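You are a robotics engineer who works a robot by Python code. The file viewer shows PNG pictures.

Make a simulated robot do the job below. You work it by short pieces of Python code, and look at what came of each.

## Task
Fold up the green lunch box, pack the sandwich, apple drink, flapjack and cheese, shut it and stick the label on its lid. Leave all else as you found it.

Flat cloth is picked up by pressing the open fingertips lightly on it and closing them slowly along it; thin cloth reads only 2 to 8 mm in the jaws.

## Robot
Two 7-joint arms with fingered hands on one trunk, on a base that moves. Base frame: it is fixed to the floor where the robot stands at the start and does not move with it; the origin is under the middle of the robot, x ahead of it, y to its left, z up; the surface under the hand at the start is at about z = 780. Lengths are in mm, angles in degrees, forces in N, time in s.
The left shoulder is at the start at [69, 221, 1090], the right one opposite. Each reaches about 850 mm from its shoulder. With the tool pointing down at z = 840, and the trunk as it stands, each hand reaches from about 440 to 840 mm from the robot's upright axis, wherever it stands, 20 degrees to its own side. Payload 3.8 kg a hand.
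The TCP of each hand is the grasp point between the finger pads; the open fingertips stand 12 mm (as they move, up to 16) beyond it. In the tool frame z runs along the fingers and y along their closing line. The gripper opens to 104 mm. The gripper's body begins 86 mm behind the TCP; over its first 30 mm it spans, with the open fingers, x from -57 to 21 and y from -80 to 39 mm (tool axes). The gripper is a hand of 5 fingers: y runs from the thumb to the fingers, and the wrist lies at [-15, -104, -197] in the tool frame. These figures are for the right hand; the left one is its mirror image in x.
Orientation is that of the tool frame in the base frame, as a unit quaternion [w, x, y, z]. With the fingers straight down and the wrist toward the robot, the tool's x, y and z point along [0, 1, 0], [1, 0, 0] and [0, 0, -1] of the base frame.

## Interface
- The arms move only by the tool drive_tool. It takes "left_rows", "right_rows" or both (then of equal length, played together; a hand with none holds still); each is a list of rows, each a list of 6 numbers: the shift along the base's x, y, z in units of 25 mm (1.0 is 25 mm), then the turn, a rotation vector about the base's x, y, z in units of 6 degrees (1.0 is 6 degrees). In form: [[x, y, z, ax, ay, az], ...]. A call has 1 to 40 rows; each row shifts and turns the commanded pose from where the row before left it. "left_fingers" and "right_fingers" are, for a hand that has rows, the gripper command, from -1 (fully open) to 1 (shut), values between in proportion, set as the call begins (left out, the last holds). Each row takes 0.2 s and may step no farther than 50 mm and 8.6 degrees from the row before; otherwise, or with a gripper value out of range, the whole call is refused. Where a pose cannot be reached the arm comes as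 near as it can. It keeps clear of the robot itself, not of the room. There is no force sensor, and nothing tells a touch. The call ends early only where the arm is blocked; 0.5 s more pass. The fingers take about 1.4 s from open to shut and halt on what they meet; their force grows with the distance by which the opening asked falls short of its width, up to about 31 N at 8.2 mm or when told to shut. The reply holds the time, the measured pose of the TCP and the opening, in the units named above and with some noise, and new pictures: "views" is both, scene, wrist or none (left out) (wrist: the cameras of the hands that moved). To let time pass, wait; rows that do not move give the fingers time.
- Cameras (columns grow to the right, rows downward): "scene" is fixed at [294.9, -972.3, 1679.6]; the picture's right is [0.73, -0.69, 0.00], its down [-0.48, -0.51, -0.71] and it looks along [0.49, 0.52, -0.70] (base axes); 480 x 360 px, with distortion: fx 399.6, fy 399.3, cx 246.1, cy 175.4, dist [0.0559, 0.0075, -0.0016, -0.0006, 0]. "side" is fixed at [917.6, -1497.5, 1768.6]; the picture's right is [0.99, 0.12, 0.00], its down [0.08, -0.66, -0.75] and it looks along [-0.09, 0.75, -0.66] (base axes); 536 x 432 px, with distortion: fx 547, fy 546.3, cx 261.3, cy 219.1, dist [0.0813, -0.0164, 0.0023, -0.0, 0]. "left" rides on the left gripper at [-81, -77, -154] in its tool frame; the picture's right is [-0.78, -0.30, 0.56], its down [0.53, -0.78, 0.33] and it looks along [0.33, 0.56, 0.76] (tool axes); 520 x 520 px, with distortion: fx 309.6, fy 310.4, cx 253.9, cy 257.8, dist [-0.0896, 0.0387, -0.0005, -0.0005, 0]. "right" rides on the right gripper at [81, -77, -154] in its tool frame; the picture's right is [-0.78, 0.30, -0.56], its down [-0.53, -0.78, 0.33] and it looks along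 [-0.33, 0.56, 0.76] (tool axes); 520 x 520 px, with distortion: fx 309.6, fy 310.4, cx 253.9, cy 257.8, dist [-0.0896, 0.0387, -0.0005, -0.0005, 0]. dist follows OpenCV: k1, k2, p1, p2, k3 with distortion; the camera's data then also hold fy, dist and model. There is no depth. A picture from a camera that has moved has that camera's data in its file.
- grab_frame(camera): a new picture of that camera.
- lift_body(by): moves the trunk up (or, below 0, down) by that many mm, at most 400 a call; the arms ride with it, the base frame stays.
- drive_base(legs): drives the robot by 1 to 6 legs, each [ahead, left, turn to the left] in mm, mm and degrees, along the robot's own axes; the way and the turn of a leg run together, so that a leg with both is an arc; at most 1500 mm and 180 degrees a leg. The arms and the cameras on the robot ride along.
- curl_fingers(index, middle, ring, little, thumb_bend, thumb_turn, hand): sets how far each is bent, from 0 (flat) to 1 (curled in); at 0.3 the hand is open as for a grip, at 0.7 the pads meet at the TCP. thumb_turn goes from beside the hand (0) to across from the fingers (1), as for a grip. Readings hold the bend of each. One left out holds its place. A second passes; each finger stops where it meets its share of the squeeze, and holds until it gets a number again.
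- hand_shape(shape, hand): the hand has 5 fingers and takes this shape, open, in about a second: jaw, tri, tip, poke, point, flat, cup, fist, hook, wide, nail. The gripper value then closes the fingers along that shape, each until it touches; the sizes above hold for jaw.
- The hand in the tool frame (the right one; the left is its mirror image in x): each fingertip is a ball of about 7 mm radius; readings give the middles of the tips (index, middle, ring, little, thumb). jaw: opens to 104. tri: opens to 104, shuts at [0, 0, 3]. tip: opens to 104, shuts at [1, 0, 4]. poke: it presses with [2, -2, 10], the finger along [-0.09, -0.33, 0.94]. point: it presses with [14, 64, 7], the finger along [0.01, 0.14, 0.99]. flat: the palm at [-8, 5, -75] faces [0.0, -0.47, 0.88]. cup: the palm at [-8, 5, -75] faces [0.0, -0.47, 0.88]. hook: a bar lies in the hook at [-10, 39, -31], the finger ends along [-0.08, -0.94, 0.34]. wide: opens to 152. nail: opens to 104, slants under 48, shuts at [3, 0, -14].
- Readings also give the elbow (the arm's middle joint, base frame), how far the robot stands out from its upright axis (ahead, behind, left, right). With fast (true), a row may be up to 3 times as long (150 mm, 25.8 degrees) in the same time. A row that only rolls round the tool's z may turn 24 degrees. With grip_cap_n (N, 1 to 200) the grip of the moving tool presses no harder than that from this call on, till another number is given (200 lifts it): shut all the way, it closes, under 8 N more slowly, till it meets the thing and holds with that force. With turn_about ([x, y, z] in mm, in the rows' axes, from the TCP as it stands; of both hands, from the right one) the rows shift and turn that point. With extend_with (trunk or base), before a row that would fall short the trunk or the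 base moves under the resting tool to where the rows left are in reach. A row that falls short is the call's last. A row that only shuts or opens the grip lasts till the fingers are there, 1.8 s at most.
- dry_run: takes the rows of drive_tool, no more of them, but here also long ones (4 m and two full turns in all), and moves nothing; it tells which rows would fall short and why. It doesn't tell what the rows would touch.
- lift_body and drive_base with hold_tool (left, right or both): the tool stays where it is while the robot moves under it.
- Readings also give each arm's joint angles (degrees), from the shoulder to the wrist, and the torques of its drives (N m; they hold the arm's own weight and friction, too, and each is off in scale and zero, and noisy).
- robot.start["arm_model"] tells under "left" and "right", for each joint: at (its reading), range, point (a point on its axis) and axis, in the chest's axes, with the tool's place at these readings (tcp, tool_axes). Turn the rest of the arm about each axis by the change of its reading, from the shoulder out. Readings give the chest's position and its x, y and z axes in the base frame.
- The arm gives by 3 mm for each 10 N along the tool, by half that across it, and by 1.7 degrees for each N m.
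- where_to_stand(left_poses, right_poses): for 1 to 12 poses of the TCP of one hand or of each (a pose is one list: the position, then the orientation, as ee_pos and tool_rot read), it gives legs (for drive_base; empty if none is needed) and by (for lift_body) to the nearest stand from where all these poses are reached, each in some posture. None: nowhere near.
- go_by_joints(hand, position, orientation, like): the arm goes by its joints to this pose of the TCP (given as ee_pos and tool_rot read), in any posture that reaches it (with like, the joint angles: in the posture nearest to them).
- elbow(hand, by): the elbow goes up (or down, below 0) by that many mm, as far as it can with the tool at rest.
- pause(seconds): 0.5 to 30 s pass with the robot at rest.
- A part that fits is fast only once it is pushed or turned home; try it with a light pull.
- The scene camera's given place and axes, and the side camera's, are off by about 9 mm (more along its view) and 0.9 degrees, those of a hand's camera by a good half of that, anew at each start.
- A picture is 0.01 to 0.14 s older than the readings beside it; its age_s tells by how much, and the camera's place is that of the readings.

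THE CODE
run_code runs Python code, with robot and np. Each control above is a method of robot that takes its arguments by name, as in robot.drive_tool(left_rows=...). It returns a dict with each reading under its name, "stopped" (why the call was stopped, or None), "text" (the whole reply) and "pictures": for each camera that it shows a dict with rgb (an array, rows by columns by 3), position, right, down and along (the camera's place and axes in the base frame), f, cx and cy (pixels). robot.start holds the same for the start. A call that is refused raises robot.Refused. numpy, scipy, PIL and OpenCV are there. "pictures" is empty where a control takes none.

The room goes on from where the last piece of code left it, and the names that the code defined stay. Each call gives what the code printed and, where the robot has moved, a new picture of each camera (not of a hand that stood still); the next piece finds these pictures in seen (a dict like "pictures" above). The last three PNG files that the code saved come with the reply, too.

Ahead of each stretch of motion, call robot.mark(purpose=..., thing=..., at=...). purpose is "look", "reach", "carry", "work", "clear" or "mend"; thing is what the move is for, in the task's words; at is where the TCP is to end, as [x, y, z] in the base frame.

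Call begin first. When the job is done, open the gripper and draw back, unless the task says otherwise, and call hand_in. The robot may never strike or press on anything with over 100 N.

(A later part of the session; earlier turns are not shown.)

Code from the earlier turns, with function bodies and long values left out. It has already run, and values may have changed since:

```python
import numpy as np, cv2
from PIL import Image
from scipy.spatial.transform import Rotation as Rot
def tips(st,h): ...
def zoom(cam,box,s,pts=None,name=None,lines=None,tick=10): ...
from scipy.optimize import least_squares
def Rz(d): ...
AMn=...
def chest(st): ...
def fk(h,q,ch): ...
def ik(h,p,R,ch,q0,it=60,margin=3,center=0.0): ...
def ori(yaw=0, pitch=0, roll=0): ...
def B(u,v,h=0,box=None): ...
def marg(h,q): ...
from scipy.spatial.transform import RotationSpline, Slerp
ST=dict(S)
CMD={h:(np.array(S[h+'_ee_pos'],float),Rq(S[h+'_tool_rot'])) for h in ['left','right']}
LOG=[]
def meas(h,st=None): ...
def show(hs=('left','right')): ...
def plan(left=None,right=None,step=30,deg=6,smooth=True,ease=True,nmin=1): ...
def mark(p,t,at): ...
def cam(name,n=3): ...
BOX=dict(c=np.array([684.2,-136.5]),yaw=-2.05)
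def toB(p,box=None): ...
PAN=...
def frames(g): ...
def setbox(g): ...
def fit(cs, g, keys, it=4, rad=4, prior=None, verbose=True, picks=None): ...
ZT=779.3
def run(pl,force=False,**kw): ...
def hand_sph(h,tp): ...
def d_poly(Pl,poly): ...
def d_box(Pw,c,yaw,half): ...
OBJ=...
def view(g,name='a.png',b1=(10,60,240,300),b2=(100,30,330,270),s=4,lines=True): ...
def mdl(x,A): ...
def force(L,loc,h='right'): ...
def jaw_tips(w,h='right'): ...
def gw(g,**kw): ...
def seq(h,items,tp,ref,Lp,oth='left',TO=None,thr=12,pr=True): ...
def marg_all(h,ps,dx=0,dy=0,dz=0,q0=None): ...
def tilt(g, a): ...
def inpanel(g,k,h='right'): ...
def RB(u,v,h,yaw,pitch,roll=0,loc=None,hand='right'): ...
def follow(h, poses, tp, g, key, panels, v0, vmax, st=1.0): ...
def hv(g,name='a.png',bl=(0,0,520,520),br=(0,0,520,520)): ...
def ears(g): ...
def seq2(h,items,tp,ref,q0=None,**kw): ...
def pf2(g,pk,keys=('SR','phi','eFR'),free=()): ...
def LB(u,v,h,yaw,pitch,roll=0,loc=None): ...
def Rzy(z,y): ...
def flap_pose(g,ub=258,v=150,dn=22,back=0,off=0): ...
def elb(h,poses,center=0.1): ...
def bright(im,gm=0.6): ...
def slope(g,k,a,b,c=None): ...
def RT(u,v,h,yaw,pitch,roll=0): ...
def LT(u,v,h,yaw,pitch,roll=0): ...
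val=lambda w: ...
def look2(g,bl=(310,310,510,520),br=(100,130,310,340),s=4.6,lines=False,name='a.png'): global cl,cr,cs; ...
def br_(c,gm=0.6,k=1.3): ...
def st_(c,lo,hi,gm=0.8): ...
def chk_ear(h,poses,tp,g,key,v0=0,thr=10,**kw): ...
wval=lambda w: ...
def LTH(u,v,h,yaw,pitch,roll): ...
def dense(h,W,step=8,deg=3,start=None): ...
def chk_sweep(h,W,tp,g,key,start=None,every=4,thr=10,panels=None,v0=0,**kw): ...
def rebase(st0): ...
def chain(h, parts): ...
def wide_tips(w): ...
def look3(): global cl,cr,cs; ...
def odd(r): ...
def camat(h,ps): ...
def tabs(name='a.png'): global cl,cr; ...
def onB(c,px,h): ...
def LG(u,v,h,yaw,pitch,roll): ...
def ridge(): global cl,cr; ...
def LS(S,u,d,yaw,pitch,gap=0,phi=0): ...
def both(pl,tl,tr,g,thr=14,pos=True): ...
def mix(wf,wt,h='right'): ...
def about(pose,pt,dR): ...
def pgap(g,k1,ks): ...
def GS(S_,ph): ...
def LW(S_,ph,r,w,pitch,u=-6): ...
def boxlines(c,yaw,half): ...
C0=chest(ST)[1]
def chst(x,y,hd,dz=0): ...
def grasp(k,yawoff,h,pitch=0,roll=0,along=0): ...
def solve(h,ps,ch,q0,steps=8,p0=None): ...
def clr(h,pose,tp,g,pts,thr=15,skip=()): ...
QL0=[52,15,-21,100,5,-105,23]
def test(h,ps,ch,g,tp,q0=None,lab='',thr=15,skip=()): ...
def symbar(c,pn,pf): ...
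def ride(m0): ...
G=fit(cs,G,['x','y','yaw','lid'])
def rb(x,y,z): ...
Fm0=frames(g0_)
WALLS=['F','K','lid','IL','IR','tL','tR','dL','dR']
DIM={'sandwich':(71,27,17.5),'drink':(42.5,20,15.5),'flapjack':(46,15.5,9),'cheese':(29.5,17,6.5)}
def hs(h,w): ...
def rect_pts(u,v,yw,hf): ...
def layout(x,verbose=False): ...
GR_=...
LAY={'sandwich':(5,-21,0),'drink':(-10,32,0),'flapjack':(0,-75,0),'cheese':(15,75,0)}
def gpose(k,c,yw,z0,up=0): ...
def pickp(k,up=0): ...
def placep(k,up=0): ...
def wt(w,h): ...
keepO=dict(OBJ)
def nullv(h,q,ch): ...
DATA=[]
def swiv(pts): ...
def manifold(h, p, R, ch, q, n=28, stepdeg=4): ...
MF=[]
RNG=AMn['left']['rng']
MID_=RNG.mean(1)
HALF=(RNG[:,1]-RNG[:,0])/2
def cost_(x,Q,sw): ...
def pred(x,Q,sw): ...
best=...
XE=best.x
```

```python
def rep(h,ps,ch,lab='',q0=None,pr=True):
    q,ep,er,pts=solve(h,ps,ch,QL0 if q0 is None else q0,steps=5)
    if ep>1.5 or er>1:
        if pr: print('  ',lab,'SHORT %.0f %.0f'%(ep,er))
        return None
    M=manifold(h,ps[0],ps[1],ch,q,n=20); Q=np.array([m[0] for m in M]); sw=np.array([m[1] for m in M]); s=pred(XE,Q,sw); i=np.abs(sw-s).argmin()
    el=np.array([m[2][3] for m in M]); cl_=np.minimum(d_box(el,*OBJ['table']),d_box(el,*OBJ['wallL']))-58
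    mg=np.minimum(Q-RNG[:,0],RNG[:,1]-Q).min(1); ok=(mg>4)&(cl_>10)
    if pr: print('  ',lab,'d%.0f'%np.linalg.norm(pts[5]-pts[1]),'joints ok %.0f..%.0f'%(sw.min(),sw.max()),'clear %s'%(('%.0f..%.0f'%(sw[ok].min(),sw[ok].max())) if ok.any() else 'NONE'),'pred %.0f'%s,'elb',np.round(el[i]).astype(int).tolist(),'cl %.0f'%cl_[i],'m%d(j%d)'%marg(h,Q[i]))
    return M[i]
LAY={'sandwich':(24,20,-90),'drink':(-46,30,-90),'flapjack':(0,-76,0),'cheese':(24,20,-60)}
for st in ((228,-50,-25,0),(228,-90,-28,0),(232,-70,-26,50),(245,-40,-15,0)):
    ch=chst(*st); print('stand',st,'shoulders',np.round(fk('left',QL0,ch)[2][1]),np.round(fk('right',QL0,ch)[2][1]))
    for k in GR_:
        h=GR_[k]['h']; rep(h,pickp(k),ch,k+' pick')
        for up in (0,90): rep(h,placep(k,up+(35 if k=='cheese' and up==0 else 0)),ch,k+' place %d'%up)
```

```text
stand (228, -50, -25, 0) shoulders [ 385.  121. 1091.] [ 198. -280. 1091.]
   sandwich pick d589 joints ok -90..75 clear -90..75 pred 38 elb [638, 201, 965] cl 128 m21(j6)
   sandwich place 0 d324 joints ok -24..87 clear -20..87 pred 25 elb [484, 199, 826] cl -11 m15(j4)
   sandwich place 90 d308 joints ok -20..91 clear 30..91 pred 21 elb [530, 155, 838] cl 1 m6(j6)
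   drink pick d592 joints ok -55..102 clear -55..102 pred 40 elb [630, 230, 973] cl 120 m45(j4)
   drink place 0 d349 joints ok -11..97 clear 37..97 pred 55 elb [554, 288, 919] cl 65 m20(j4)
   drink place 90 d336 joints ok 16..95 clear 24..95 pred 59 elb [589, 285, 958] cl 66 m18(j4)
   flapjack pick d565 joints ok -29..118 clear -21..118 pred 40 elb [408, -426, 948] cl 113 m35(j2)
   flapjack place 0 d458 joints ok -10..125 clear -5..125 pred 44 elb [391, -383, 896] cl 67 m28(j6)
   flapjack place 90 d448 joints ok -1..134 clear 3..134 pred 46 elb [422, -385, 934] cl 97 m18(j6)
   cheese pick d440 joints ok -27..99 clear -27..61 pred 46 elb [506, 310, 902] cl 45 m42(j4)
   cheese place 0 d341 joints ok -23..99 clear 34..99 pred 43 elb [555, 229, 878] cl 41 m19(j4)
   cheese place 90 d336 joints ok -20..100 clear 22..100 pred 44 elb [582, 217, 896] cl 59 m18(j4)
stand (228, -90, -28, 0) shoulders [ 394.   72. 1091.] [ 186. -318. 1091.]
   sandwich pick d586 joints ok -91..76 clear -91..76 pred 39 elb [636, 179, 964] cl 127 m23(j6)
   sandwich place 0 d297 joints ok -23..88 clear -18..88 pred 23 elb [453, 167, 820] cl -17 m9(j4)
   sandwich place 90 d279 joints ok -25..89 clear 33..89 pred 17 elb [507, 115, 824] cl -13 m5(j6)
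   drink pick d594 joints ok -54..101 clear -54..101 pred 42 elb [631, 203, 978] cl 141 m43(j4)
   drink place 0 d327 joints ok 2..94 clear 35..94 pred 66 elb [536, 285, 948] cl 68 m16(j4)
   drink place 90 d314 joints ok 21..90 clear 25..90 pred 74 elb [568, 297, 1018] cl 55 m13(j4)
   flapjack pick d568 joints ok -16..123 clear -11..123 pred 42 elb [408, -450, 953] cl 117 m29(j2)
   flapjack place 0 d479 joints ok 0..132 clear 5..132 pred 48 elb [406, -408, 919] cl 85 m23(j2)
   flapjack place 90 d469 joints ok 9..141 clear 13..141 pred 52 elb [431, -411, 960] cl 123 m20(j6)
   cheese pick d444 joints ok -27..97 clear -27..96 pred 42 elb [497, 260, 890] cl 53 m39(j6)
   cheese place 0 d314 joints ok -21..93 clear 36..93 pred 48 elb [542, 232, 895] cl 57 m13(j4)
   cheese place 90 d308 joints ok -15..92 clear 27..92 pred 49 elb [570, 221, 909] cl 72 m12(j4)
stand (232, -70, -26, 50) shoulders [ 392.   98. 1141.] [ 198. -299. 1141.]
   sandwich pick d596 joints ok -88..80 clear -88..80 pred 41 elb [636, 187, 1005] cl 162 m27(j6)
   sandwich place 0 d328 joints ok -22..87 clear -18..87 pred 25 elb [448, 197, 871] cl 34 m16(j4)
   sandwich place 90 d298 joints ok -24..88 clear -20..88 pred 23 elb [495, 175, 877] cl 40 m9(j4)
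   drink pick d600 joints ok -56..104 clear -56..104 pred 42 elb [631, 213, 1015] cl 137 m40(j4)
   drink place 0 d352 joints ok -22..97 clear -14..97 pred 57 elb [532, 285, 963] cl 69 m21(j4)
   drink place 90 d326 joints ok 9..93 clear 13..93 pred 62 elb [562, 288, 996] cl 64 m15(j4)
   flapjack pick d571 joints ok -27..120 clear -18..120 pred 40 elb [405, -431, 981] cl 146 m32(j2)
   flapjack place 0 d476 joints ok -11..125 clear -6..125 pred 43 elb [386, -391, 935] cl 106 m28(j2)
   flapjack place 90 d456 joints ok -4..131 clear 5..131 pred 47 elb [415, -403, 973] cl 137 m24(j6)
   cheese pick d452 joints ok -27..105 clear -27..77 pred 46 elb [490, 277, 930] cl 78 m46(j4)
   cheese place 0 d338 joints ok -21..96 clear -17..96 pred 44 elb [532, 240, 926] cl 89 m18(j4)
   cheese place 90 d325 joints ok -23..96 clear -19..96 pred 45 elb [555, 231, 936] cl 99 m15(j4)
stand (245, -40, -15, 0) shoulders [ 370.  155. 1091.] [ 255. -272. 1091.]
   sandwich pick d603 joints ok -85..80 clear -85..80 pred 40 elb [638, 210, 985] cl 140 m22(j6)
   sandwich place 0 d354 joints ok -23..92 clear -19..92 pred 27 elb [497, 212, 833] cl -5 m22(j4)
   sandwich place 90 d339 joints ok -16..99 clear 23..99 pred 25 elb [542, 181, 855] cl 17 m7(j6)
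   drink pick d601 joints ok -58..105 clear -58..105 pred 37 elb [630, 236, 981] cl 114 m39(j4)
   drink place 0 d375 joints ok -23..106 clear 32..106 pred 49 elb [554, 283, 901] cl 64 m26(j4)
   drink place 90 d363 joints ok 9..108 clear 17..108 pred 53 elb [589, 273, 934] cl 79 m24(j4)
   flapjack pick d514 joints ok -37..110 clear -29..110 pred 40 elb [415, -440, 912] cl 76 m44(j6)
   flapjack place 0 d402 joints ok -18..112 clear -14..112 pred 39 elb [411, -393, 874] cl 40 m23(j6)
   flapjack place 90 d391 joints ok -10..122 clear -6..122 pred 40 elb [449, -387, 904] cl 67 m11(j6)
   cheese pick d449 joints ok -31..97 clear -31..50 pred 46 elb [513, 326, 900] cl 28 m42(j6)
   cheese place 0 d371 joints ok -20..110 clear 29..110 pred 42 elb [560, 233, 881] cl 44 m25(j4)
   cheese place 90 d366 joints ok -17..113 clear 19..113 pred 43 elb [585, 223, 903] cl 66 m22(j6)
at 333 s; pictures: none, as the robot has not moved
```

```python
from scipy.optimize import minimize
GR_={'sandwich':dict(h='left',yo=90,ro=-15,pi=0,al=-15,side=0,hh=21,w=66,wo=84),
     'drink':dict(h='left',yo=0,ro=10,pi=0,al=0,side=-4,hh=19,w=97,wo=112),
     'flapjack':dict(h='right',yo=0,ro=0,pi=0,al=0,side=3,hh=15.5,w=104,wo=120),
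     'cheese':dict(h='left',yo=0,ro=0,pi=0,al=0,side=-3,hh=16,w=71,wo=86)}
def layout(x,verbose=False):
    placed=[]; worst=[]
    for i,k in enumerate(('sandwich','drink','flapjack','cheese')):
        u,v,yw=x[3*i:3*i+3]; hf=np.array(DIM[k]); s=GR_[k]
        P=rect_pts(u,v,yw,hf); c=[(min(86-P[:,0].max(),P[:,0].min()+86-4,123-5-np.abs(P[:,1]).max()),'wall')]
        for k2,o in placed: c.append((min(d_box(P,*o).min(),d_box(rect_pts(o[0][0],o[0][1],o[1],np.array(o[2])),(u,v,8),yw,hf).min()),k2))
        P_,rr,nm=hs(s['h'],s['w']); p,R=gpose(k,(u,v),yw,2.7); W=p+P_@R.T
        for k2 in WALLS:
            d=d_poly((W-Fm0[k2][1])@Fm0[k2][0],PAN[k2][3])-rr-1.3; c.append((d.min(),k2+'/'+nm[d.argmin()]))
        for k2,o in placed:
            d=d_box(W,*o)-rr; c.append((d.min(),k2+'/'+nm[d.argmin()]))
        placed.append((k,((u,v,2.7+hf[2]),yw,tuple(hf)))); worst+=[a for a,b in c]
        if verbose: print(k,np.round([u,v,yw]),[(b,round(float(a))) for a,b in sorted(c)[:4]])
    w_=np.array(worst); return 2.0*np.log(np.exp(-w_/2.0).sum())
x0=np.array([24,-40,-90,12,72,0,-52,-48,90,-57,58,-90.])
layout(x0,True); idx=[0,1,3,4,6,7,9,10,11]
def f_(y): x=x0.copy(); x[idx]=y; return layout(x)
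s=minimize(f_,x0[idx],method='BFGS',options=dict(eps=0.3,maxiter=25)); x1=x0.copy(); x1[idx]=s.x; print(); layout(x1,True)
```

```text
sandwich [ 24. -40. -90.] [('K/mid5', 1), ('wall', 7), ('lid/mid3', 12), ('F/th5', 56)]
drink [12. 72.  0.] [('K/mid6', 5), ('IL/lit8', 8), ('tL/lit4', 11), ('lid/mid4', 16)]
flapjack [-52. -48.  90.] [('sandwich/lit8', 2), ('IR/th6', 5), ('tR/th3', 12), ('wall', 14)]
cheese [-57.  58. -90.] [('flapjack/mid7', 2), ('IL/th5', 4), ('sandwich/lit7', 7), ('tL/th3', 7)]

sandwich [ 20. -37. -90.] [('K/mid5', 5), ('wall', 10), ('lid/mid3', 16), ('F/th5', 51)]
drink [ 7. 69.  0.] [('K/mid6', 9), ('IL/lit8', 11), ('tL/lit4', 14), ('sandwich', 15)]
flapjack [-60. -49.  90.] [('IR/th6', 3), ('sandwich/lit8', 6), ('wall', 6), ('F/idx1', 8)]
cheese [-60.  58. -90.] [('flapjack/mid7', 4), ('IL/th5', 4), ('wall', 5), ('sandwich/lit7', 6)]
at 333 s; pictures: none, as the robot has not moved
```

```python
LAY={'sandwich':(20,-37,-90),'drink':(7,69,0),'flapjack':(-57,-47,90),'cheese':(-58,58,-90)}
p_,R_=CMD['left']
mark('clear','green lunch box, left side wall',p_+[0,0,55])
pl={'left':[(p_+[0,0,-1],R_)]*5}
r=run(pl,left_fingers=wval(84))
show(['left'])
cs=[cam('scene',3),cam('side',3)]; G=fit(cs,G,['x','y','yaw','lid']); setbox(G); by=BOX['yaw']
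cr=cam('right',30); cl=cam('left',6)
a=zoom(st_(cr,5,110,0.7),(110,50,310,170),9,tick=10); Image.fromarray(a).save('a.png')
ch=chst(246,-60,-20,55); rep('left',(CMD['left'][0]+[0,0,55],CMD['left'][1]),ch,'held left',q0=ST['left_joint angles'])
for k in GR_:
    h=GR_[k]['h']; rep(h,pickp(k),ch,k+' pick')
    for up in (0,90): rep(h,placep(k,up),ch,k+' place %d'%up)
```

```text
left tcp [721.2   3.9 816.1] err [-0.3 -0.1  1.6] rot err [0.  0.1 0.2] w 76.2 wide bend [0.41, 0.4, 0.43, 0.44, 0.44, 0.99] 
   q [59.0, 38.0, -42.4, 90.8, 86.2, -83.3, -53.1] tq [15.25, 2.13, 6.59, 3.95, 0.73, 0.45, -0.05] elb [492.2, 301.5, 941.9]
519 edge pts, med 0.26 {'x': 738.2, 'y': -127.6, 'yaw': 2.8, 'lid': 8.7}
   held left d370 joints ok 15..100 clear 23..64 pred 66 elb [531, 348, 1022] cl 6 m25(j4)
   sandwich pick d599 joints ok -85..81 clear -85..81 pred 40 elb [637, 194, 1008] cl 156 m27(j6)
   sandwich place 0 d373 joints ok -26..89 clear -21..89 pred 27 elb [495, 179, 879] cl 41 m26(j4)
   sandwich place 90 d345 joints ok -21..92 clear -17..92 pred 26 elb [536, 160, 896] cl 59 m15(j6)
   drink pick d573 joints ok -51..106 clear -51..106 pred 41 elb [608, 234, 986] cl 117 m55(j4)
   drink place 0 d360 joints ok -24..84 clear -20..84 pred 33 elb [511, 197, 890] cl 53 m10(j6)
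   drink place 90 d333 joints ok -17..10 clear -13..-1 pred 10 elb [482, 103, 869] cl 32 m0(j6)
   flapjack pick d565 joints ok -40..112 clear -31..112 pred 38 elb [426, -437, 976] cl 138 m40(j2)
   flapjack place 0 d489 joints ok -18..119 clear -2..119 pred 49 elb [412, -436, 961] cl 125 m34(j6)
   flapjack place 90 d469 joints ok 11..122 clear 19..122 pred 54 elb [433, -454, 1001] cl 164 m29(j6)
   cheese pick d482 joints ok -32..101 clear -32..67 pred 48 elb [513, 299, 947] cl 55 m44(j6)
   cheese place 0 d345 joints ok -23..98 clear -16..98 pred 55 elb [513, 311, 959] cl 43 m20(j4)
   cheese place 90 d316 joints ok 4..95 clear 12..95 pred 60 elb [546, 316, 991] cl 37 m13(j4)
at 335 s; pictures: scene, left, side, a.png
```

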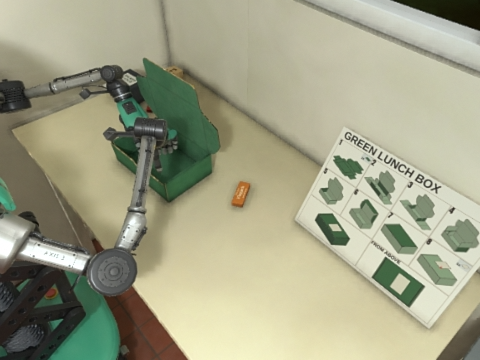

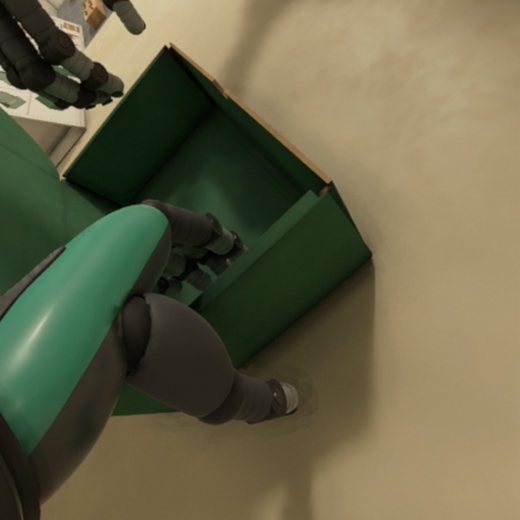

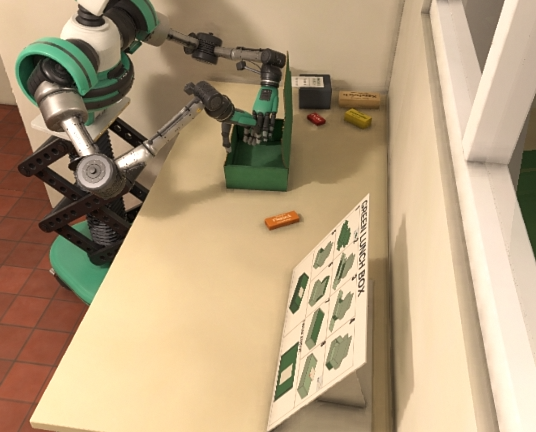

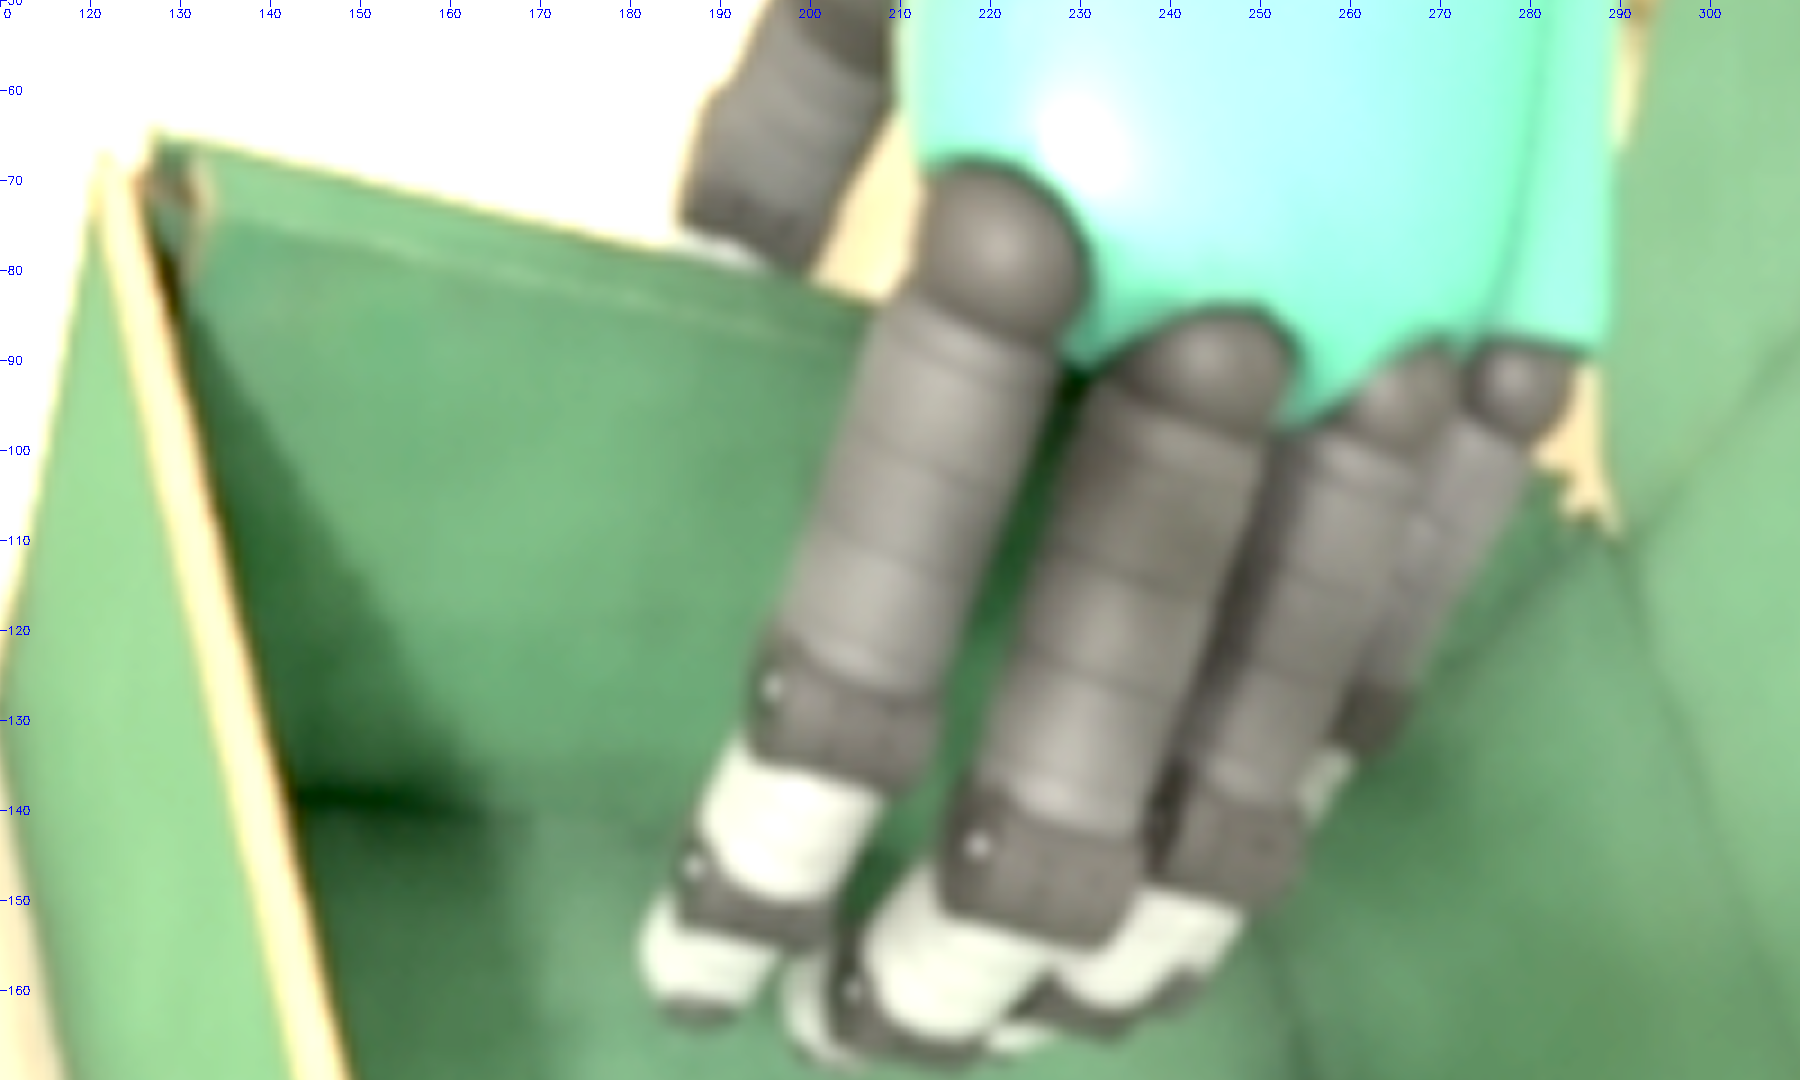

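```python
PAIRS=[]
for h in ('left','right'):
    prev=None
    for L in LOG:
        if h+'_joint angles' not in L or 'chest position' not in L: continue
        q=np.array(L[h+'_joint angles'],float)
        if prev is not None and np.abs(q-prev[0]).max()>3: PAIRS.append((h,prev[0],q,L['clock']-prev[1]))
        prev=(q,L['clock'])
print(len(PAIRS))
CHn=(np.array([31,0,1099.]),C0)
def track(h,q,poses,ch,par):
    # least joint motion, with a pull toward a rest posture and away from the joint ends
    w,k,q0,kb,pw=par; q=np.array(q,float); out=[]
    for p,R in poses:
        for it in range(2):
            pp,RR,pts,axs=fk(h,q,ch); e=np.r_[(p-pp)/200,Rot.from_matrix(R@RR.T).as_rotvec()]; J=np.vstack([np.cross(axs,pp-pts).T/200,axs.T])
            Jw=J*w; Ji=(Jw.T@np.linalg.inv(Jw@Jw.T+1e-5*np.eye(6)))*w[:,None]; dq=Ji@e
            if it==0:
                g=-k*np.radians(q-q0)-kb*np.sign(q-MID_)*np.abs((q-MID_)/HALF)**pw; dq=dq+(np.eye(7)-Ji@J)@g
            q=q+np.degrees(dq)
        out.append(q.copy())
    return out
def line(h,qa,qb,n):
    pa,Ra,_,_=fk(h,qa,CHn); pb,Rb,_,_=fk(h,qb,CHn); sl=Slerp([0,1],Rot.from_matrix([Ra,Rb])); f=np.linspace(0,1,n+1)[1:]
    return [(pa+(pb-pa)*t,R) for t,R in zip(f,sl(f).as_matrix())]
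SW=lambda h,q,ch=CHn:swiv(fk(h,q,ch)[2])*(1 if h=='left' else -1)
PP_=[(h,a,b,dt,line(h,a,b,6)) for h,a,b,dt in PAIRS if np.abs(a-b).max()<70]
act=np.array([SW(h,b)-SW(h,a) for h,a,b,dt,ln in PP_]); print(len(PP_),'rms change',np.sqrt((act**2).mean()).round(1))
def errs(par): return np.array([SW(h,track(h,a,ln,CHn,par)[-1])-SW(h,b) for h,a,b,dt,ln in PP_])
e=errs((np.ones(7),0,MID_,0,5)); print('min-norm: rms',np.sqrt((e**2).mean()).round(1),'med',np.median(np.abs(e)).round(1),'mean',e.mean().round(1)); print(np.round(e).astype(int).tolist())
```

```text
101
95 rms change 13.8
min-norm: rms 4.4 med 0.4 mean 0.1
[-22, 0, 0, 0, 0, 0, 0, 0, 0, 0, -1, 27, 0, -1, 1, 0, 0, 1, -4, -3, -2, 1, -3, 0, 3, -10, 0, 5, -3, 0, 1, 0, 0, 0, 0, -1, 0, -4, 0, 0, -1, 0, 0, 2, 0, 0, 0, 0, 4, 1, 1, -1, 0, -2, 0, 0, 5, -1, 0, 2, 1, -14, 1, -1, 0, -1, 2, 0, -2, 11, 2, 4, -1, 3, 0, 0, 0, 0, -1, 0, 0, 0, 0, 0, 0, 0, -2, 0, 0, 0, 0, 0, 0, 0, 7]
at 335 s; pictures: none, as the robot has not moved
```

```python
def step_ik(h,q,p,R,ch):
    for it in range(4):
        pp,RR,pts,axs=fk(h,q,ch); e=np.r_[(p-pp)/200,Rot.from_matrix(R@RR.T).as_rotvec()]
        if np.linalg.norm(e)<3e-4: break
        J=np.vstack([np.cross(axs,pp-pts).T/200,axs.T]); w=np.ones(7)
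        for _ in range(3):
            Jw=J*w; dq=np.degrees(Jw.T@np.linalg.solve(Jw@Jw.T+1e-4*np.eye(6),e))
            bad=((q+dq<RNG[:,0]+1)&(dq<0))|((q+dq>RNG[:,1]-1)&(dq>0))
            if not (bad&(w>0)).any(): break
            w[bad]=0
        q=np.clip(q+dq,RNG[:,0],RNG[:,1])
    pp,RR,pts,axs=fk(h,q,ch); return q,np.linalg.norm(p-pp),pts
def sim(h,poses,tp,g,q=None,ch=None,thr=20,skip=(),every=1,held=None,other=None,quiet=False):
    q=np.array(ST[h+'_joint angles'] if q is None else q,float); chs=ch if isinstance(ch,list) else [chest(ST) if ch is None else ch]*len(poses)
    for i,(p,R) in enumerate(poses):
        pp,RR,_,_=fk(h,q,chs[max(i-1,0)]); sl=Slerp([0,1],Rot.from_matrix([RR,R]))
        for f in (0.5,1): q,ep,pts=step_ik(h,q,pp+(p-pp)*f,sl(f).as_matrix(),chs[i])
        if quiet: continue
        gi=g[i] if isinstance(g,list) else g; t=tp[i] if isinstance(tp,list) else tp
        txt=clr(h,(p,R),t,gi,pts,thr,skip)
        if held is not None:
            W=p+held@R.T; Fm=frames(gi); o={k:(d_poly((W-Fm[k][1])@Fm[k][0],PAN[k][3])-1.3).min() for k in ('F','K','lid','tuck','dL','dR','SL','SR','IL','IR')}; o.update({k:d_box(W,*v).min() for k,v in OBJ.items()})
            txt+=' '+' '.join('item-%s:%.0f'%(k,v) for k,v in o.items() if v<thr and k not in skip)
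        if other is not None:
            h2,ps2,t2=other; ps2=ps2[i] if isinstance(ps2,list) else ps2; P1,r1,n1=hand_sph(h,t); P2,r2,n2=hand_sph(h2,t2)
            D=np.linalg.norm((p+P1@R.T)[:,None]-(ps2[0]+P2@ps2[1].T)[None],axis=2)-r1[:,None]-r2[None]
            if D.min()<thr: a_,b_=np.unravel_index(D.argmin(),D.shape); txt+=' other %s/%s:%.0f'%(n1[a_],n2[b_],D.min())
        if i%every==0 or i==len(poses)-1 or txt.strip() or ep>1:
            print(i,np.round(p).astype(int).tolist(),('SHORT%.0f '%ep if ep>1 else '')+'m%d(j%d)'%marg(h,q),'d%.0f'%np.linalg.norm(pts[5]-pts[1]),'sw%.0f'%(swiv(pts)*(1 if h=='left' else -1)),'elb',np.round(pts[3]).astype(int).tolist(),txt)
    return q
def PW(x,y,h_,yaw,pitch=0,roll=0): return (np.array([x,y,ZT+h_],float),ori(yaw,pitch,roll))
def planfrom(h,start,W,**kw):
    keep=CMD[h]; CMD[h]=start; out=plan(**{h:W},**kw)[h]; CMD[h]=keep; return out
GR_['sandwich'].update(pi=5); GR_['drink'].update(pi=5,ro=0); LAY['drink']=(7,67,0)
ch0=chest(ST); ch1=(ch0[0]+[0,0,55],ch0[1]); ch2=chst(246,-65,-20,55)
st1=(CMD['left'][0]+[0,0,55],CMD['left'][1]); TL84=wide_tips(84)
A=planfrom('left',st1,[PW(715,15,128,-88),PW(715,60,150,-25),PW(760,150,160,40),PW(865,205,165,72)],step=35,deg=8)
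q=sim('left',A,TL84,G,ch=ch1,every=3)
print('leg'); f=np.linspace(0,1,7)[1:]; chs=[chst(180+66*t,-45-20*t,-7.8-12.2*t,55) for t in f]
q=sim('left',[A[-1]]*6,TL84,G,q=q,ch=chs,every=6)
print('to sandwich'); pk=pickp('sandwich')
Bp=planfrom('left',A[-1],[(pk[0]+[-35,-12,115],ori(90,5,-15)),pickp('sandwich',55),pk],step=30,deg=7)
q=sim('left',Bp,TL84,G,q=q,ch=ch2,every=3,skip=('sandwich',)); QS=q
```

```text
0 [718, 9, 889] m32(j6) d465 sw55 elb [490, 310, 1001] 
2 [715, 23, 914] m36(j6) d430 sw57 elb [475, 337, 1008] wallL/elbow:19
3 [715, 29, 918] m36(j4) d416 sw58 elb [467, 346, 1011] wallL/elbow:9
4 [715, 34, 921] m33(j4) d402 sw59 elb [460, 354, 1013] wallL/elbow:2
5 [715, 38, 923] m30(j4) d389 sw60 elb [455, 361, 1014] wallL/elbow:-4
6 [715, 43, 925] m27(j4) d377 sw61 elb [451, 365, 1016] wallL/elbow:-9
7 [715, 48, 927] m24(j4) d366 sw61 elb [448, 368, 1016] wallL/elbow:-11
8 [715, 54, 928] m22(j4) d357 sw61 elb [446, 369, 1016] wallL/elbow:-13
9 [715, 61, 929] m20(j4) d349 sw61 elb [445, 369, 1016] wallL/elbow:-13
10 [716, 69, 931] m19(j4) d344 sw61 elb [446, 368, 1015] wallL/elbow:-12
11 [718, 78, 932] m19(j4) d341 sw61 elb [448, 366, 1013] wallL/elbow:-10
12 [722, 88, 934] m19(j4) d342 sw60 elb [451, 363, 1012] wallL/elbow:-6
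13 [727, 99, 935] m18(j6) d346 sw60 elb [454, 358, 1010] wallL/elbow:-2
14 [733, 110, 936] m14(j6) d353 sw59 elb [459, 353, 1009] wallL/elbow:3
15 [740, 122, 937] m9(j6) d363 sw58 elb [464, 347, 1008] wallL/elbow:9
16 [748, 134, 938] m6(j6) d375 sw57 elb [471, 340, 1007] wallL/elbow:16
18 [769, 158, 940] m1(j6) d409 sw59 elb [487, 333, 1023] 
21 [849, 198, 944] m1(j6) d519 sw63 elb [533, 290, 1064] 
22 [865, 205, 944] m2(j6) d540 sw62 elb [542, 275, 1071] 
leg
0 [865, 205, 944] m1(j6) d523 sw66 elb [550, 290, 1076] 
5 [865, 205, 944] m2(j6) d431 sw82 elb [581, 337, 1112] wallL/elbow:15
to sandwich
0 [881, 213, 944] m3(j6) d445 sw81 elb [586, 332, 1110] wallL/elbow:19
3 [961, 250, 927] m10(j6) d515 sw79 elb [615, 298, 1095] 
6 [1016, 271, 872] m20(j6) d583 sw77 elb [647, 237, 1076] 
8 [1019, 272, 815] m27(j6) d601 sw78 elb [652, 211, 1058] drink/th7:19 disp/lit2:19
9 [1019, 272, 800] m29(j6) d605 sw78 elb [653, 203, 1052] table/th8:5 drink/th6:14 disp/palm:11
at 335 s; pictures: none, as the robot has not moved
```

```python
def with_sw(h,pose,ch,q,s):
    q,ep,pts=step_ik(h,np.array(q,float),pose[0],pose[1],ch); M=manifold(h,pose[0],pose[1],ch,q,n=45,stepdeg=2); i=np.abs(np.array([m[1] for m in M])-s).argmin(); return M[i][0],M[i][2][3],pts[3]
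def itempts(k):
    hf=np.array(DIM[k]); P=np.array([(a,b,c) for a in np.linspace(-1,1,5) for b in (-1,1) for c in (-1,1)])*hf+[0,0,hf[2]]
    p,R=gpose(k,(0,0),0,0); return (P-p)@R
def sh(ps,d): return (ps[0]+np.array(d,float),ps[1])
keepO=dict(OBJ)
q,e1,e0=with_sw('left',st1,ch1,ST['left_joint angles'],18); print('elbow by',np.round(e1-e0))
A=planfrom('left',st1,[PW(715,15,128,-88),PW(720,60,150,-25,8),PW(770,150,160,40,8),PW(875,210,160,72,6,-8)],step=35,deg=8)
q=sim('left',A,TL84,G,q=q,ch=ch1,every=4)
print('leg'); q=sim('left',[A[-1]]*6,TL84,G,q=q,ch=chs,every=6)
print('to sandwich'); pk=pickp('sandwich')
Bp=planfrom('left',A[-1],[(pk[0]+[-35,-12,115],ori(90,5,-15)),pickp('sandwich',55),pk],step=30,deg=7)
q=sim('left',Bp,TL84,G,q=q,ch=ch2,every=4,skip=('sandwich',)); QS=q
print('carry'); pc=placep('sandwich')
Cp=planfrom('left',pk,[pickp('sandwich',60),(pk[0]+[-30,-20,125],ori(90,5,-15)),PW(830,185,150,62,5,-15),PW(715,60,140,25,5,-15),(pc[0]+[-32,25,105],pc[1]),sh(pc,[-8,0,45]),pc],step=35,deg=7)
q=sim('left',Cp,wide_tips(54),G,q=q,ch=ch2,every=4,skip=('sandwich',),held=itempts('sandwich'),thr=15); QS2=q
```

```text
elbow by [ -25. -100.  -73.]
0 [718, 9, 889] m7(j6) d465 sw17 elb [468, 203, 923] 
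4 [716, 34, 921] m12(j6) d394 sw13 elb [432, 210, 899] 
8 [719, 54, 928] m18(j6) d340 sw10 elb [394, 200, 878] 
12 [729, 88, 934] m15(j4) d325 sw8 elb [389, 183, 874] 
16 [758, 134, 939] m9(j6) d367 sw7 elb [419, 164, 887] 
20 [829, 187, 939] m9(j6) d464 sw3 elb [476, 145, 928] 
22 [875, 210, 939] m12(j6) d521 sw1 elb [510, 140, 965] 
leg
0 [875, 210, 939] m11(j6) d503 sw1 elb [517, 138, 952] 
5 [875, 210, 939] m4(j6) d411 sw3 elb [552, 127, 903] 
to sandwich
0 [890, 217, 939] m5(j6) d428 sw3 elb [561, 126, 910] 
4 [985, 260, 915] m17(j6) d538 sw-2 elb [619, 123, 965] 
8 [1019, 272, 815] m31(j6) d601 sw-3 elb [639, 126, 995] table/th8:19 drink/th7:19 disp/lit2:19
9 [1019, 272, 800] m33(j6) d605 sw-3 elb [640, 126, 996] table/th8:5 drink/th6:14 disp/palm:11
carry
0 [1019, 272, 818] m31(j6) d600 sw-3 elb [639, 126, 995]  
4 [976, 245, 926] m15(j6) d520 sw-1 elb [612, 118, 957]  
8 [842, 192, 929] m9(j6) d347 sw2 elb [499, 124, 875]  
11 [758, 132, 926] SHORT9 m2(j4) d261 sw5 elb [434, 139, 857]  item-dL:13
12 [735, 108, 923] SHORT23 m1(j6) d261 sw13 elb [445, 170, 863]  item-dL:4
13 [719, 82, 921] SHORT31 m1(j6) d261 sw7 elb [441, 138, 858]  
14 [715, 54, 919] SHORT32 m1(j6) d261 sw13 elb [450, 163, 863]  
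15 [716, 20, 917] SHORT27 m1(j6) d261 sw19 elb [464, 185, 871]  
16 [717, -20, 916] SHORT18 m2(j4) d261 sw20 elb [468, 181, 871]  
17 [720, -60, 914] SHORT3 m1(j4) d255 sw19 elb [462, 178, 869]  
20 [736, -138, 891] m12(j4) d310 sw18 elb [480, 147, 869]  
22 [757, -149, 820] m22(j4) d356 sw18 elb [464, 159, 866] K/mid5:13 item-IR:15
23 [759, -149, 803] m24(j4) d365 sw19 elb [460, 163, 865] base/th8:4 K/mid5:10 table/th8:7 item-IR:15 item-table:3
at 335 s; pictures: none, as the robot has not moved
```

```python
GN=gw(G,x=826,y=-122,yaw=-6); keepG=dict(G); setbox(GN)
def packsim(sw0,verbose=True,ch2=ch2):
    OBJ.update(keepO); kw=dict(ch=ch2,every=5,thr=15)
    st=(B(-11,131,92),ori(-100,0,0))
    q,_,_,_=solve('left',st,ch2,ST['left_joint angles']); q,e1,e0=with_sw('left',st,ch2,q,sw0)
    pk=pickp('sandwich'); pc=placep('sandwich')
    print('to sandwich'); P=planfrom('left',st,[PW(815,30,125,-85),PW(835,110,140,-20,5),PW(900,200,150,50,5,-8),(pk[0]+[-25,-12,110],ori(88,5,-15)),pickp('sandwich',55),pk],step=35,deg=8)
    q=sim('left',P,TL84,GN,q=q,skip=('sandwich','table'),**kw)
    print('carry'); P=planfrom('left',pk,[pickp('sandwich',60),(pk[0]+[-25,-25,112],ori(85,5,-15)),PW(895,180,135,45,5,-15),PW(835,70,125,8,5,-15),(pc[0]+[-24,35,95],pc[1]),sh(pc,[-8,0,45]),pc],step=35,deg=7)
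    q=sim('left',P,wide_tips(54),GN,q=q,skip=('sandwich','table','base'),held=itempts('sandwich'),**kw)
    u,v,yw=LAY['sandwich']; OBJ['sandwich']=(tuple(B(u,v,2.7+DIM['sandwich'][2])),yw+BOX['yaw'],DIM['sandwich'])
    pk=pickp('drink'); print('to drink'); P=planfrom('left',pc,[sh(pc,[-8,0,45]),(pc[0]+[-24,30,90],pc[1]),PW(830,70,120,-15,5,0),PW(910,170,125,-33,5),pickp('drink',65),pk],step=35,deg=7)
    q=sim('left',P,[wide_tips(66)]*5+[wide_tips(112)]*40,GN,q=q,skip=('drink','table','base'),**kw)
    pc=placep('drink'); print('carry'); P=planfrom('left',pk,[pickp('drink',50),PW(915,165,112,-33,5),PW(832,75,115,-15,5),sh(pc,[-10,0,88]),sh(pc,[-4,0,45]),pc],step=35,deg=7)
    q=sim('left',P,wide_tips(85),GN,q=q,skip=('drink','table','base'),held=itempts('drink'),**kw)
    u,v,yw=LAY['drink']; OBJ['drink']=(tuple(B(u,v,2.7+DIM['drink'][2])),yw+BOX['yaw'],DIM['drink'])
    pk=pickp('cheese'); print('to cheese'); P=planfrom('left',pc,[sh(pc,[-4,0,45]),sh(pc,[-10,5,88]),PW(845,70,112,-30),pickp('cheese',60),pk],step=35,deg=7)
    q=sim('left',P,wide_tips(90),GN,q=q,skip=('cheese','table','base'),**kw)
    pc=placep('cheese'); print('carry'); P=planfrom('left',pk,[pickp('cheese',50),PW(840,75,108,-68),placep('cheese',88),pc],step=35,deg=7)
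    q=sim('left',P,wide_tips(60),GN,q=q,skip=('cheese','table','base'),held=itempts('cheese'),**kw)
    OBJ.update(keepO)
packsim(45)
print('right'); q=sim('right',[pickp('flapjack',u_) for u_ in (110,70,35,0)],wt(120,'right'),GN,q=solve('right',pickp('flapjack',110),ch2,ST['right_joint angles'])[0],ch=ch2,thr=40,skip=('table','flapjack'))
setbox(G)
```

```text
to sandwich
0 [824, 15, 882] m21(j6) d467 sw45 elb [575, 264, 973] 
5 [820, 66, 914] m29(j4) d385 sw49 elb [510, 320, 971] 
10 [837, 115, 920] m19(j4) d342 sw46 elb [478, 320, 952] 
15 [868, 164, 927] m20(j6) d355 sw42 elb [502, 296, 942] 
20 [928, 221, 927] m8(j6) d443 sw35 elb [563, 250, 951] 
25 [1019, 272, 853] m21(j6) d592 sw25 elb [641, 171, 1007] 
27 [1019, 272, 800] m28(j6) d605 sw25 elb [640, 161, 1003] drink/th6:14 disp/palm:11
carry
0 [1019, 272, 819] m25(j6) d600 sw25 elb [639, 165, 1003]  
5 [961, 224, 914] m12(j6) d478 sw32 elb [580, 229, 953]  
10 [878, 161, 913] m21(j6) d361 sw38 elb [496, 281, 927]  
15 [831, 44, 903] m15(j4) d324 sw40 elb [484, 282, 923]  
20 [823, -127, 888] m26(j4) d373 sw33 elb [545, 187, 908]  
21 [834, -145, 854] m32(j4) d399 sw32 elb [542, 176, 903]  item-IR:14
22 [841, -146, 821] m36(j4) d416 sw32 elb [534, 178, 899] K/mid5:13 item-IR:15
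23 [844, -146, 803] m38(j4) d425 sw32 elb [530, 178, 897] K/mid5:10 item-IR:15
to drink
0 [841, -146, 821] m36(j4) d416 sw32 elb [534, 178, 899] K/mid5:10 lid/mid4:13 sandwich/idx8:3
5 [822, -38, 897] m19(j4) d341 sw41 elb [529, 255, 928] 
10 [862, 137, 903] m28(j4) d383 sw55 elb [481, 345, 984] wallL/elbow:10
11 [889, 162, 904] m38(j4) d422 sw56 elb [495, 346, 996] wallL/elbow:8
12 [915, 170, 904] m47(j4) d457 sw56 elb [518, 340, 1005] wallL/elbow:14
15 [1024, 152, 873] m49(j6) d568 sw43 elb [611, 256, 1014] 
18 [1030, 151, 798] m46(j4) d590 sw41 elb [614, 234, 1000] 
carry
0 [1030, 151, 819] m49(j4) d585 sw42 elb [614, 240, 1004]  
5 [901, 162, 892] m42(j4) d437 sw62 elb [503, 354, 1013] wallL/elbow:1 
6 [870, 141, 893] m31(j4) d395 sw62 elb [484, 359, 1008] wallL/elbow:-4 
7 [844, 109, 894] m22(j4) d357 sw62 elb [480, 356, 1001] wallL/elbow:-1 
8 [832, 76, 894] m18(j4) d338 sw61 elb [494, 347, 995] wallL/elbow:8 
10 [830, -7, 893] m19(j4) d344 sw52 elb [544, 286, 963]  item-SL:14
13 [835, -60, 854] m27(j4) d376 sw46 elb [557, 237, 938] IL/lit8:14 
14 [838, -60, 818] m30(j4) d391 sw47 elb [548, 239, 931] SL/lit5:14 IL/lit5:8 item-sandwich:13
15 [840, -60, 801] m32(j4) d398 sw47 elb [543, 238, 928] SL/lit3:13 IL/lit3:6 item-sandwich:13
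to cheese
0 [838, -60, 818] m30(j4) d391 sw47 elb [547, 239, 931] SL/lit5:14 IL/lit5:8 drink/idx8:1
1 [835, -60, 852] m27(j4) d377 sw46 elb [556, 237, 937] IL/lit8:14
5 [839, 37, 891] m24(j4) d364 sw60 elb [530, 326, 996] 
6 [846, 73, 891] m28(j4) d381 sw64 elb [519, 347, 1016] wallL/elbow:7
7 [864, 106, 884] m35(j4) d411 sw66 elb [514, 354, 1024] wallL/elbow:0
8 [885, 135, 869] m45(j4) d450 sw65 elb [520, 349, 1022] wallL/elbow:5
9 [892, 143, 849] m50(j4) d469 sw64 elb [524, 342, 1014] wallL/elbow:11
10 [892, 143, 816] m52(j4) d477 sw64 elb [521, 337, 1002] 
11 [892, 143, 795] m54(j4) d483 sw64 elb [519, 333, 995] 
carry
0 [892, 143, 814] m53(j4) d478 sw64 elb [521, 337, 1002]  
1 [892, 143, 845] m50(j4) d470 sw64 elb [524, 342, 1013] wallL/elbow:12 
2 [883, 133, 864] m47(j6) d467 sw63 elb [529, 342, 1018] wallL/elbow:12 
3 [864, 108, 879] m44(j6) d451 sw63 elb [530, 342, 1020] wallL/elbow:12 
5 [826, 51, 887] m39(j4) d428 sw61 elb [540, 330, 1011] SL/idx8:12 IL/idx8:15 item-SL:13
6 [806, 13, 887] m37(j4) d418 sw59 elb [550, 315, 1001]  item-SL:10 item-IL:10
7 [788, -24, 887] m35(j4) d413 sw56 elb [562, 296, 991] SL/th8:12 IL/th8:13 item-SL:11 item-IL:10
10 [771, -58, 862] m33(j6) d425 sw53 elb [573, 270, 976] IL/th7:15 
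11 [771, -58, 821] m37(j6) d436 sw54 elb [563, 270, 965] F/idx4:14 SL/th5:14 IL/th5:7 sandwich/lit8:12 item-F:13 item-drink:6
12 [771, -58, 798] m39(j6) d443 sw54 elb [558, 268, 960] F/idx1:11 SL/th4:14 IL/th4:7 sandwich/lit7:4 item-F:12 item-drink:6
right
0 [834, -389, 905] m48(j6) d544 sw60 elb [431, -494, 1051] dR/idx6:21
1 [834, -389, 865] m51(j2) d549 sw60 elb [427, -490, 1036] dR/idx4:31
2 [834, -389, 830] m50(j2) d555 sw61 elb [426, -484, 1023] 
3 [834, -389, 795] m48(j2) d564 sw60 elb [426, -476, 1012]
at 335 s; pictures: none, as the robot has not moved
```

```python
p_,R_=CMD['left']; tgt=B(-11,129.5,0); tgt=np.array([tgt[0],tgt[1],p_[2]+1.5]); setbox(G)
mark('carry','green lunch box',tgt)
pl={'left':[(p_,R_)]*5}; pl['left']+=plan(left=[(tgt,ori(-99.5,0,0))],step=16)['left']
r=run(pl,left_fingers=1)
show(['left'])
cs=[cam('scene',3),cam('side',3)]; G=fit(cs,GN,['x','y','yaw','lid'],rad=6); G=fit(cs,G,['x','y','yaw','lid']); setbox(G); by=BOX['yaw']
VB=dict(b1=(60,10,290,250),b2=(160,10,390,250),s=4); view(G,'a.png',**VB)
print(np.round([toB(t) for t in tips(ST,'left')],1).tolist())
```

```text
left tcp [721.1   0.9 816.5] err [ 0.1 -0.4  0.5] rot err [-0.  -0.1  0.1] w 3.2 wide bend [0.66, 0.7, 0.72, 0.71, 0.68, 1.0] 
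   q [59.9, 37.0, -42.7, 89.5, 86.9, -84.6, -54.9] tq [14.84, 2.34, 6.76, 3.88, 0.62, 0.44, 0.03] elb [495.0, 295.0, 941.2]
345 edge pts, med 0.99 {'x': 796.8, 'y': -101.8, 'yaw': 1.0, 'lid': 3.7}
311 edge pts, med 0.95 {'x': 797.0, 'y': -100.7, 'yaw': 0.9, 'lid': 4.0}
[[-80.4, 91.7, 32.6], [-62.1, 94.5, 34.1], [-48.2, 96.4, 38.5], [-33.6, 88.2, 48.9], [-76.1, 110.9, 35.2]]
at 339 s; pictures: scene, left, side, a.png
```

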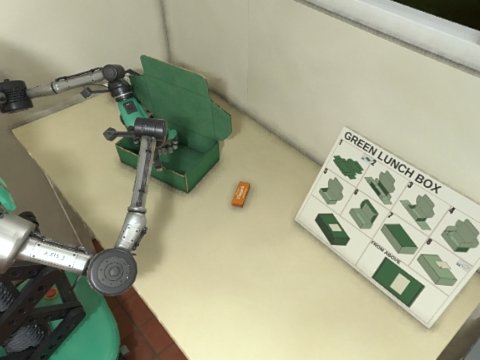

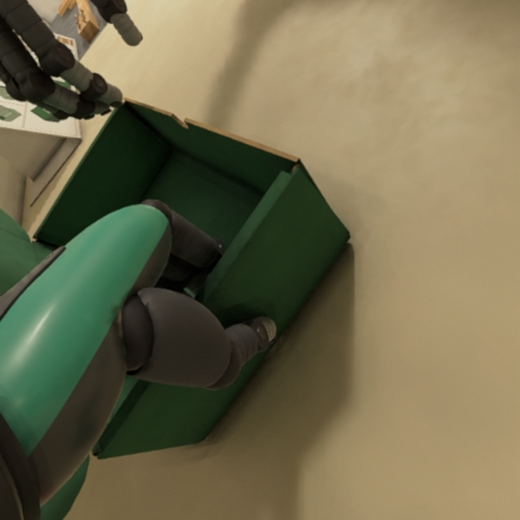

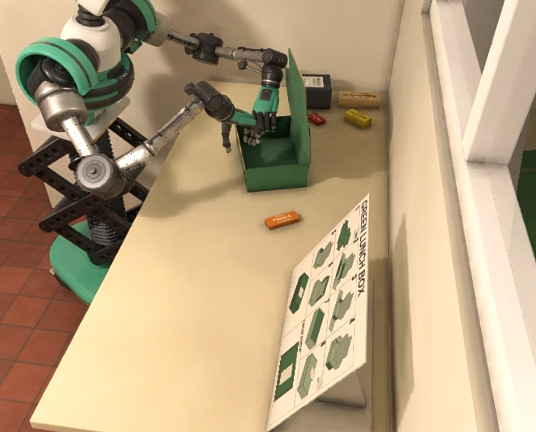

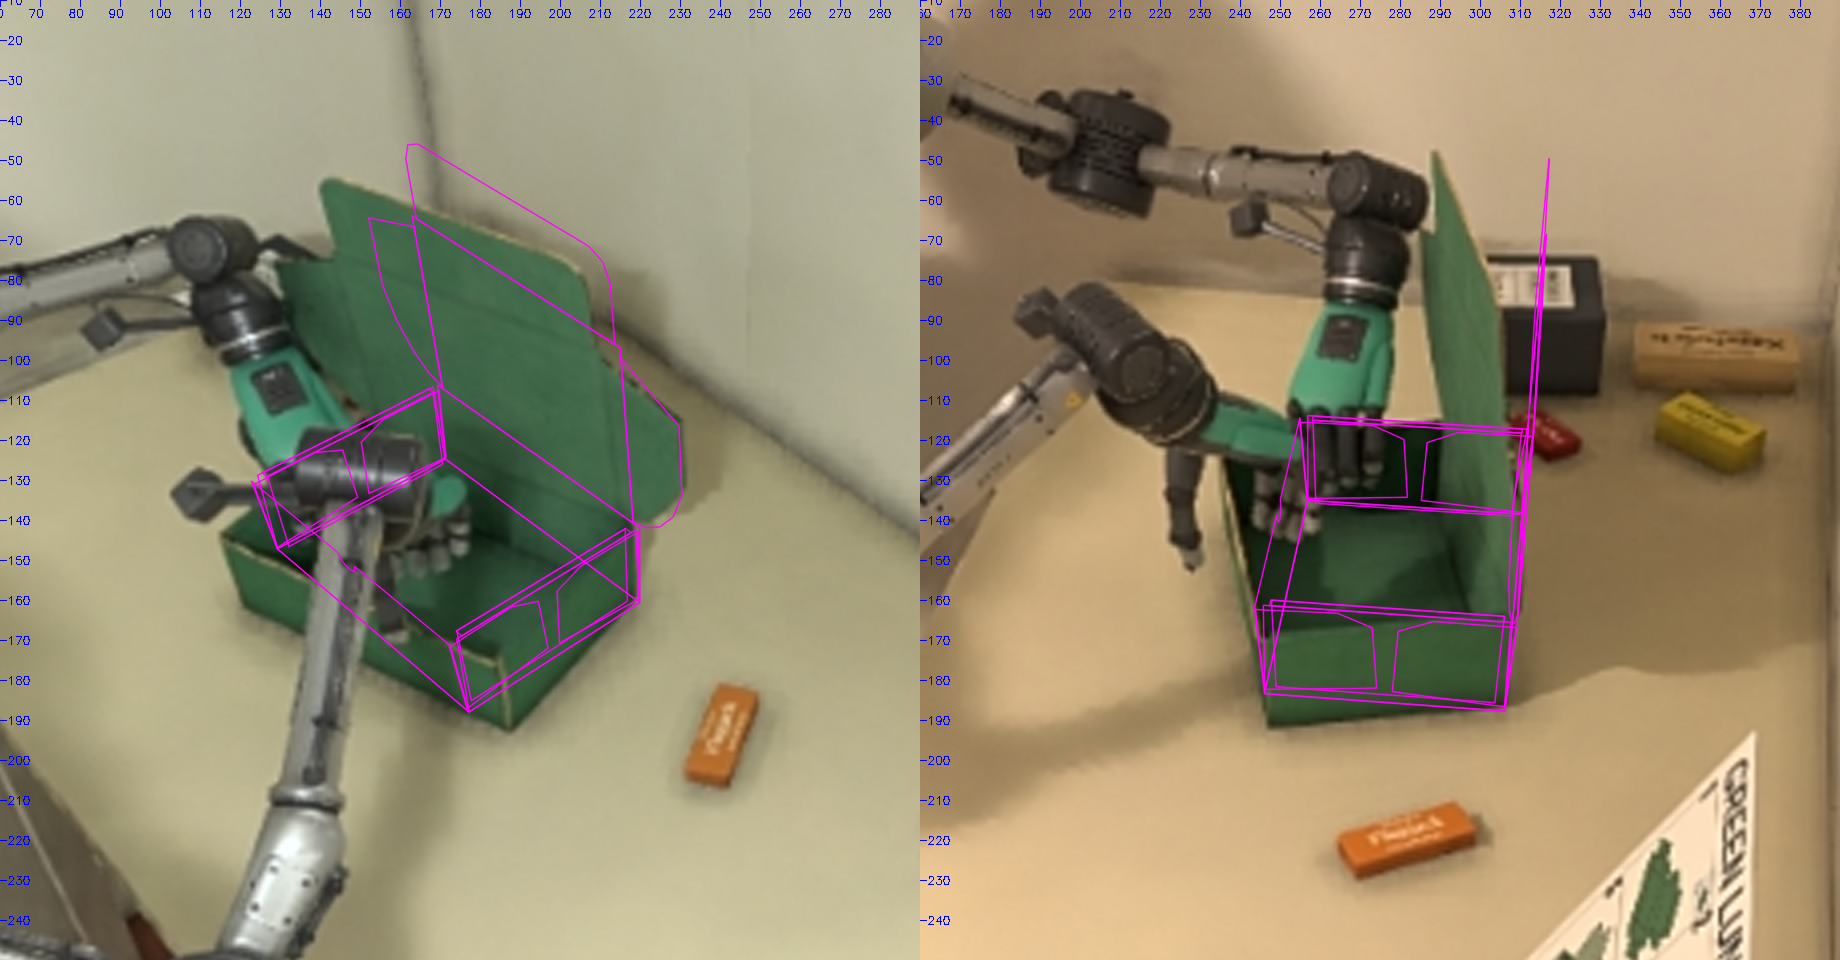

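```python
G=gw(keepG,x=768,y=-115,yaw=19); G=fit(cs,G,['x','y','yaw'],rad=6); G=fit(cs,G,['x','y','yaw','lid','dL']); setbox(G); by=BOX['yaw']; view(G,'a.png',**VB)
print(np.round([toB(t) for t in tips(ST,'left')],1).tolist(),ST['left_fingertips']); print(np.round([toB(t) for t in tips(ST,'right')],1).tolist())
print('F',force(ST,[0,0,3],'left')[0])
sim('left',[meas('left')],np.array(ST['left_fingertips']),G,thr=20); sim('right',[meas('right')],np.array(ST['right_fingertips']),G,thr=60)
```

```text
429 edge pts, med 0.5 {'x': 767.7, 'y': -123.2, 'yaw': 15.9}
423 edge pts, med 0.48 {'x': 768.1, 'y': -123.1, 'yaw': 15.6, 'lid': 8.7, 'dL': 5.3}
[[-20.6, 122.9, 32.6], [-2.1, 121.0, 34.1], [11.8, 119.2, 38.5], [23.8, 107.7, 48.9], [-11.5, 140.4, 35.2]] [[-4.0, 12.0, 4.6], [13.5, 5.9, 3.1], [26.9, 1.6, -1.2], [42.7, 7.0, -11.6], [-3.2, -7.7, 2.0]]
[[-77.4, -34.0, 114.4], [-67.9, -48.2, 115.3], [-58.1, -61.7, 119.9], [-46.7, -72.3, 131.4], [-131.8, -80.8, 116.2]]
F [-0.1  0.2  0.4]
0 [721, 1, 816] m30(j6) d482 sw54 elb [497, 296, 942] dL/wrist:-4 SL/idx8:-1 IL/idx8:-7
0 [685, -208, 899] m32(j6) d410 sw52 elb [389, -468, 949] F/idx8:32
at 339 s; pictures: a.png
```

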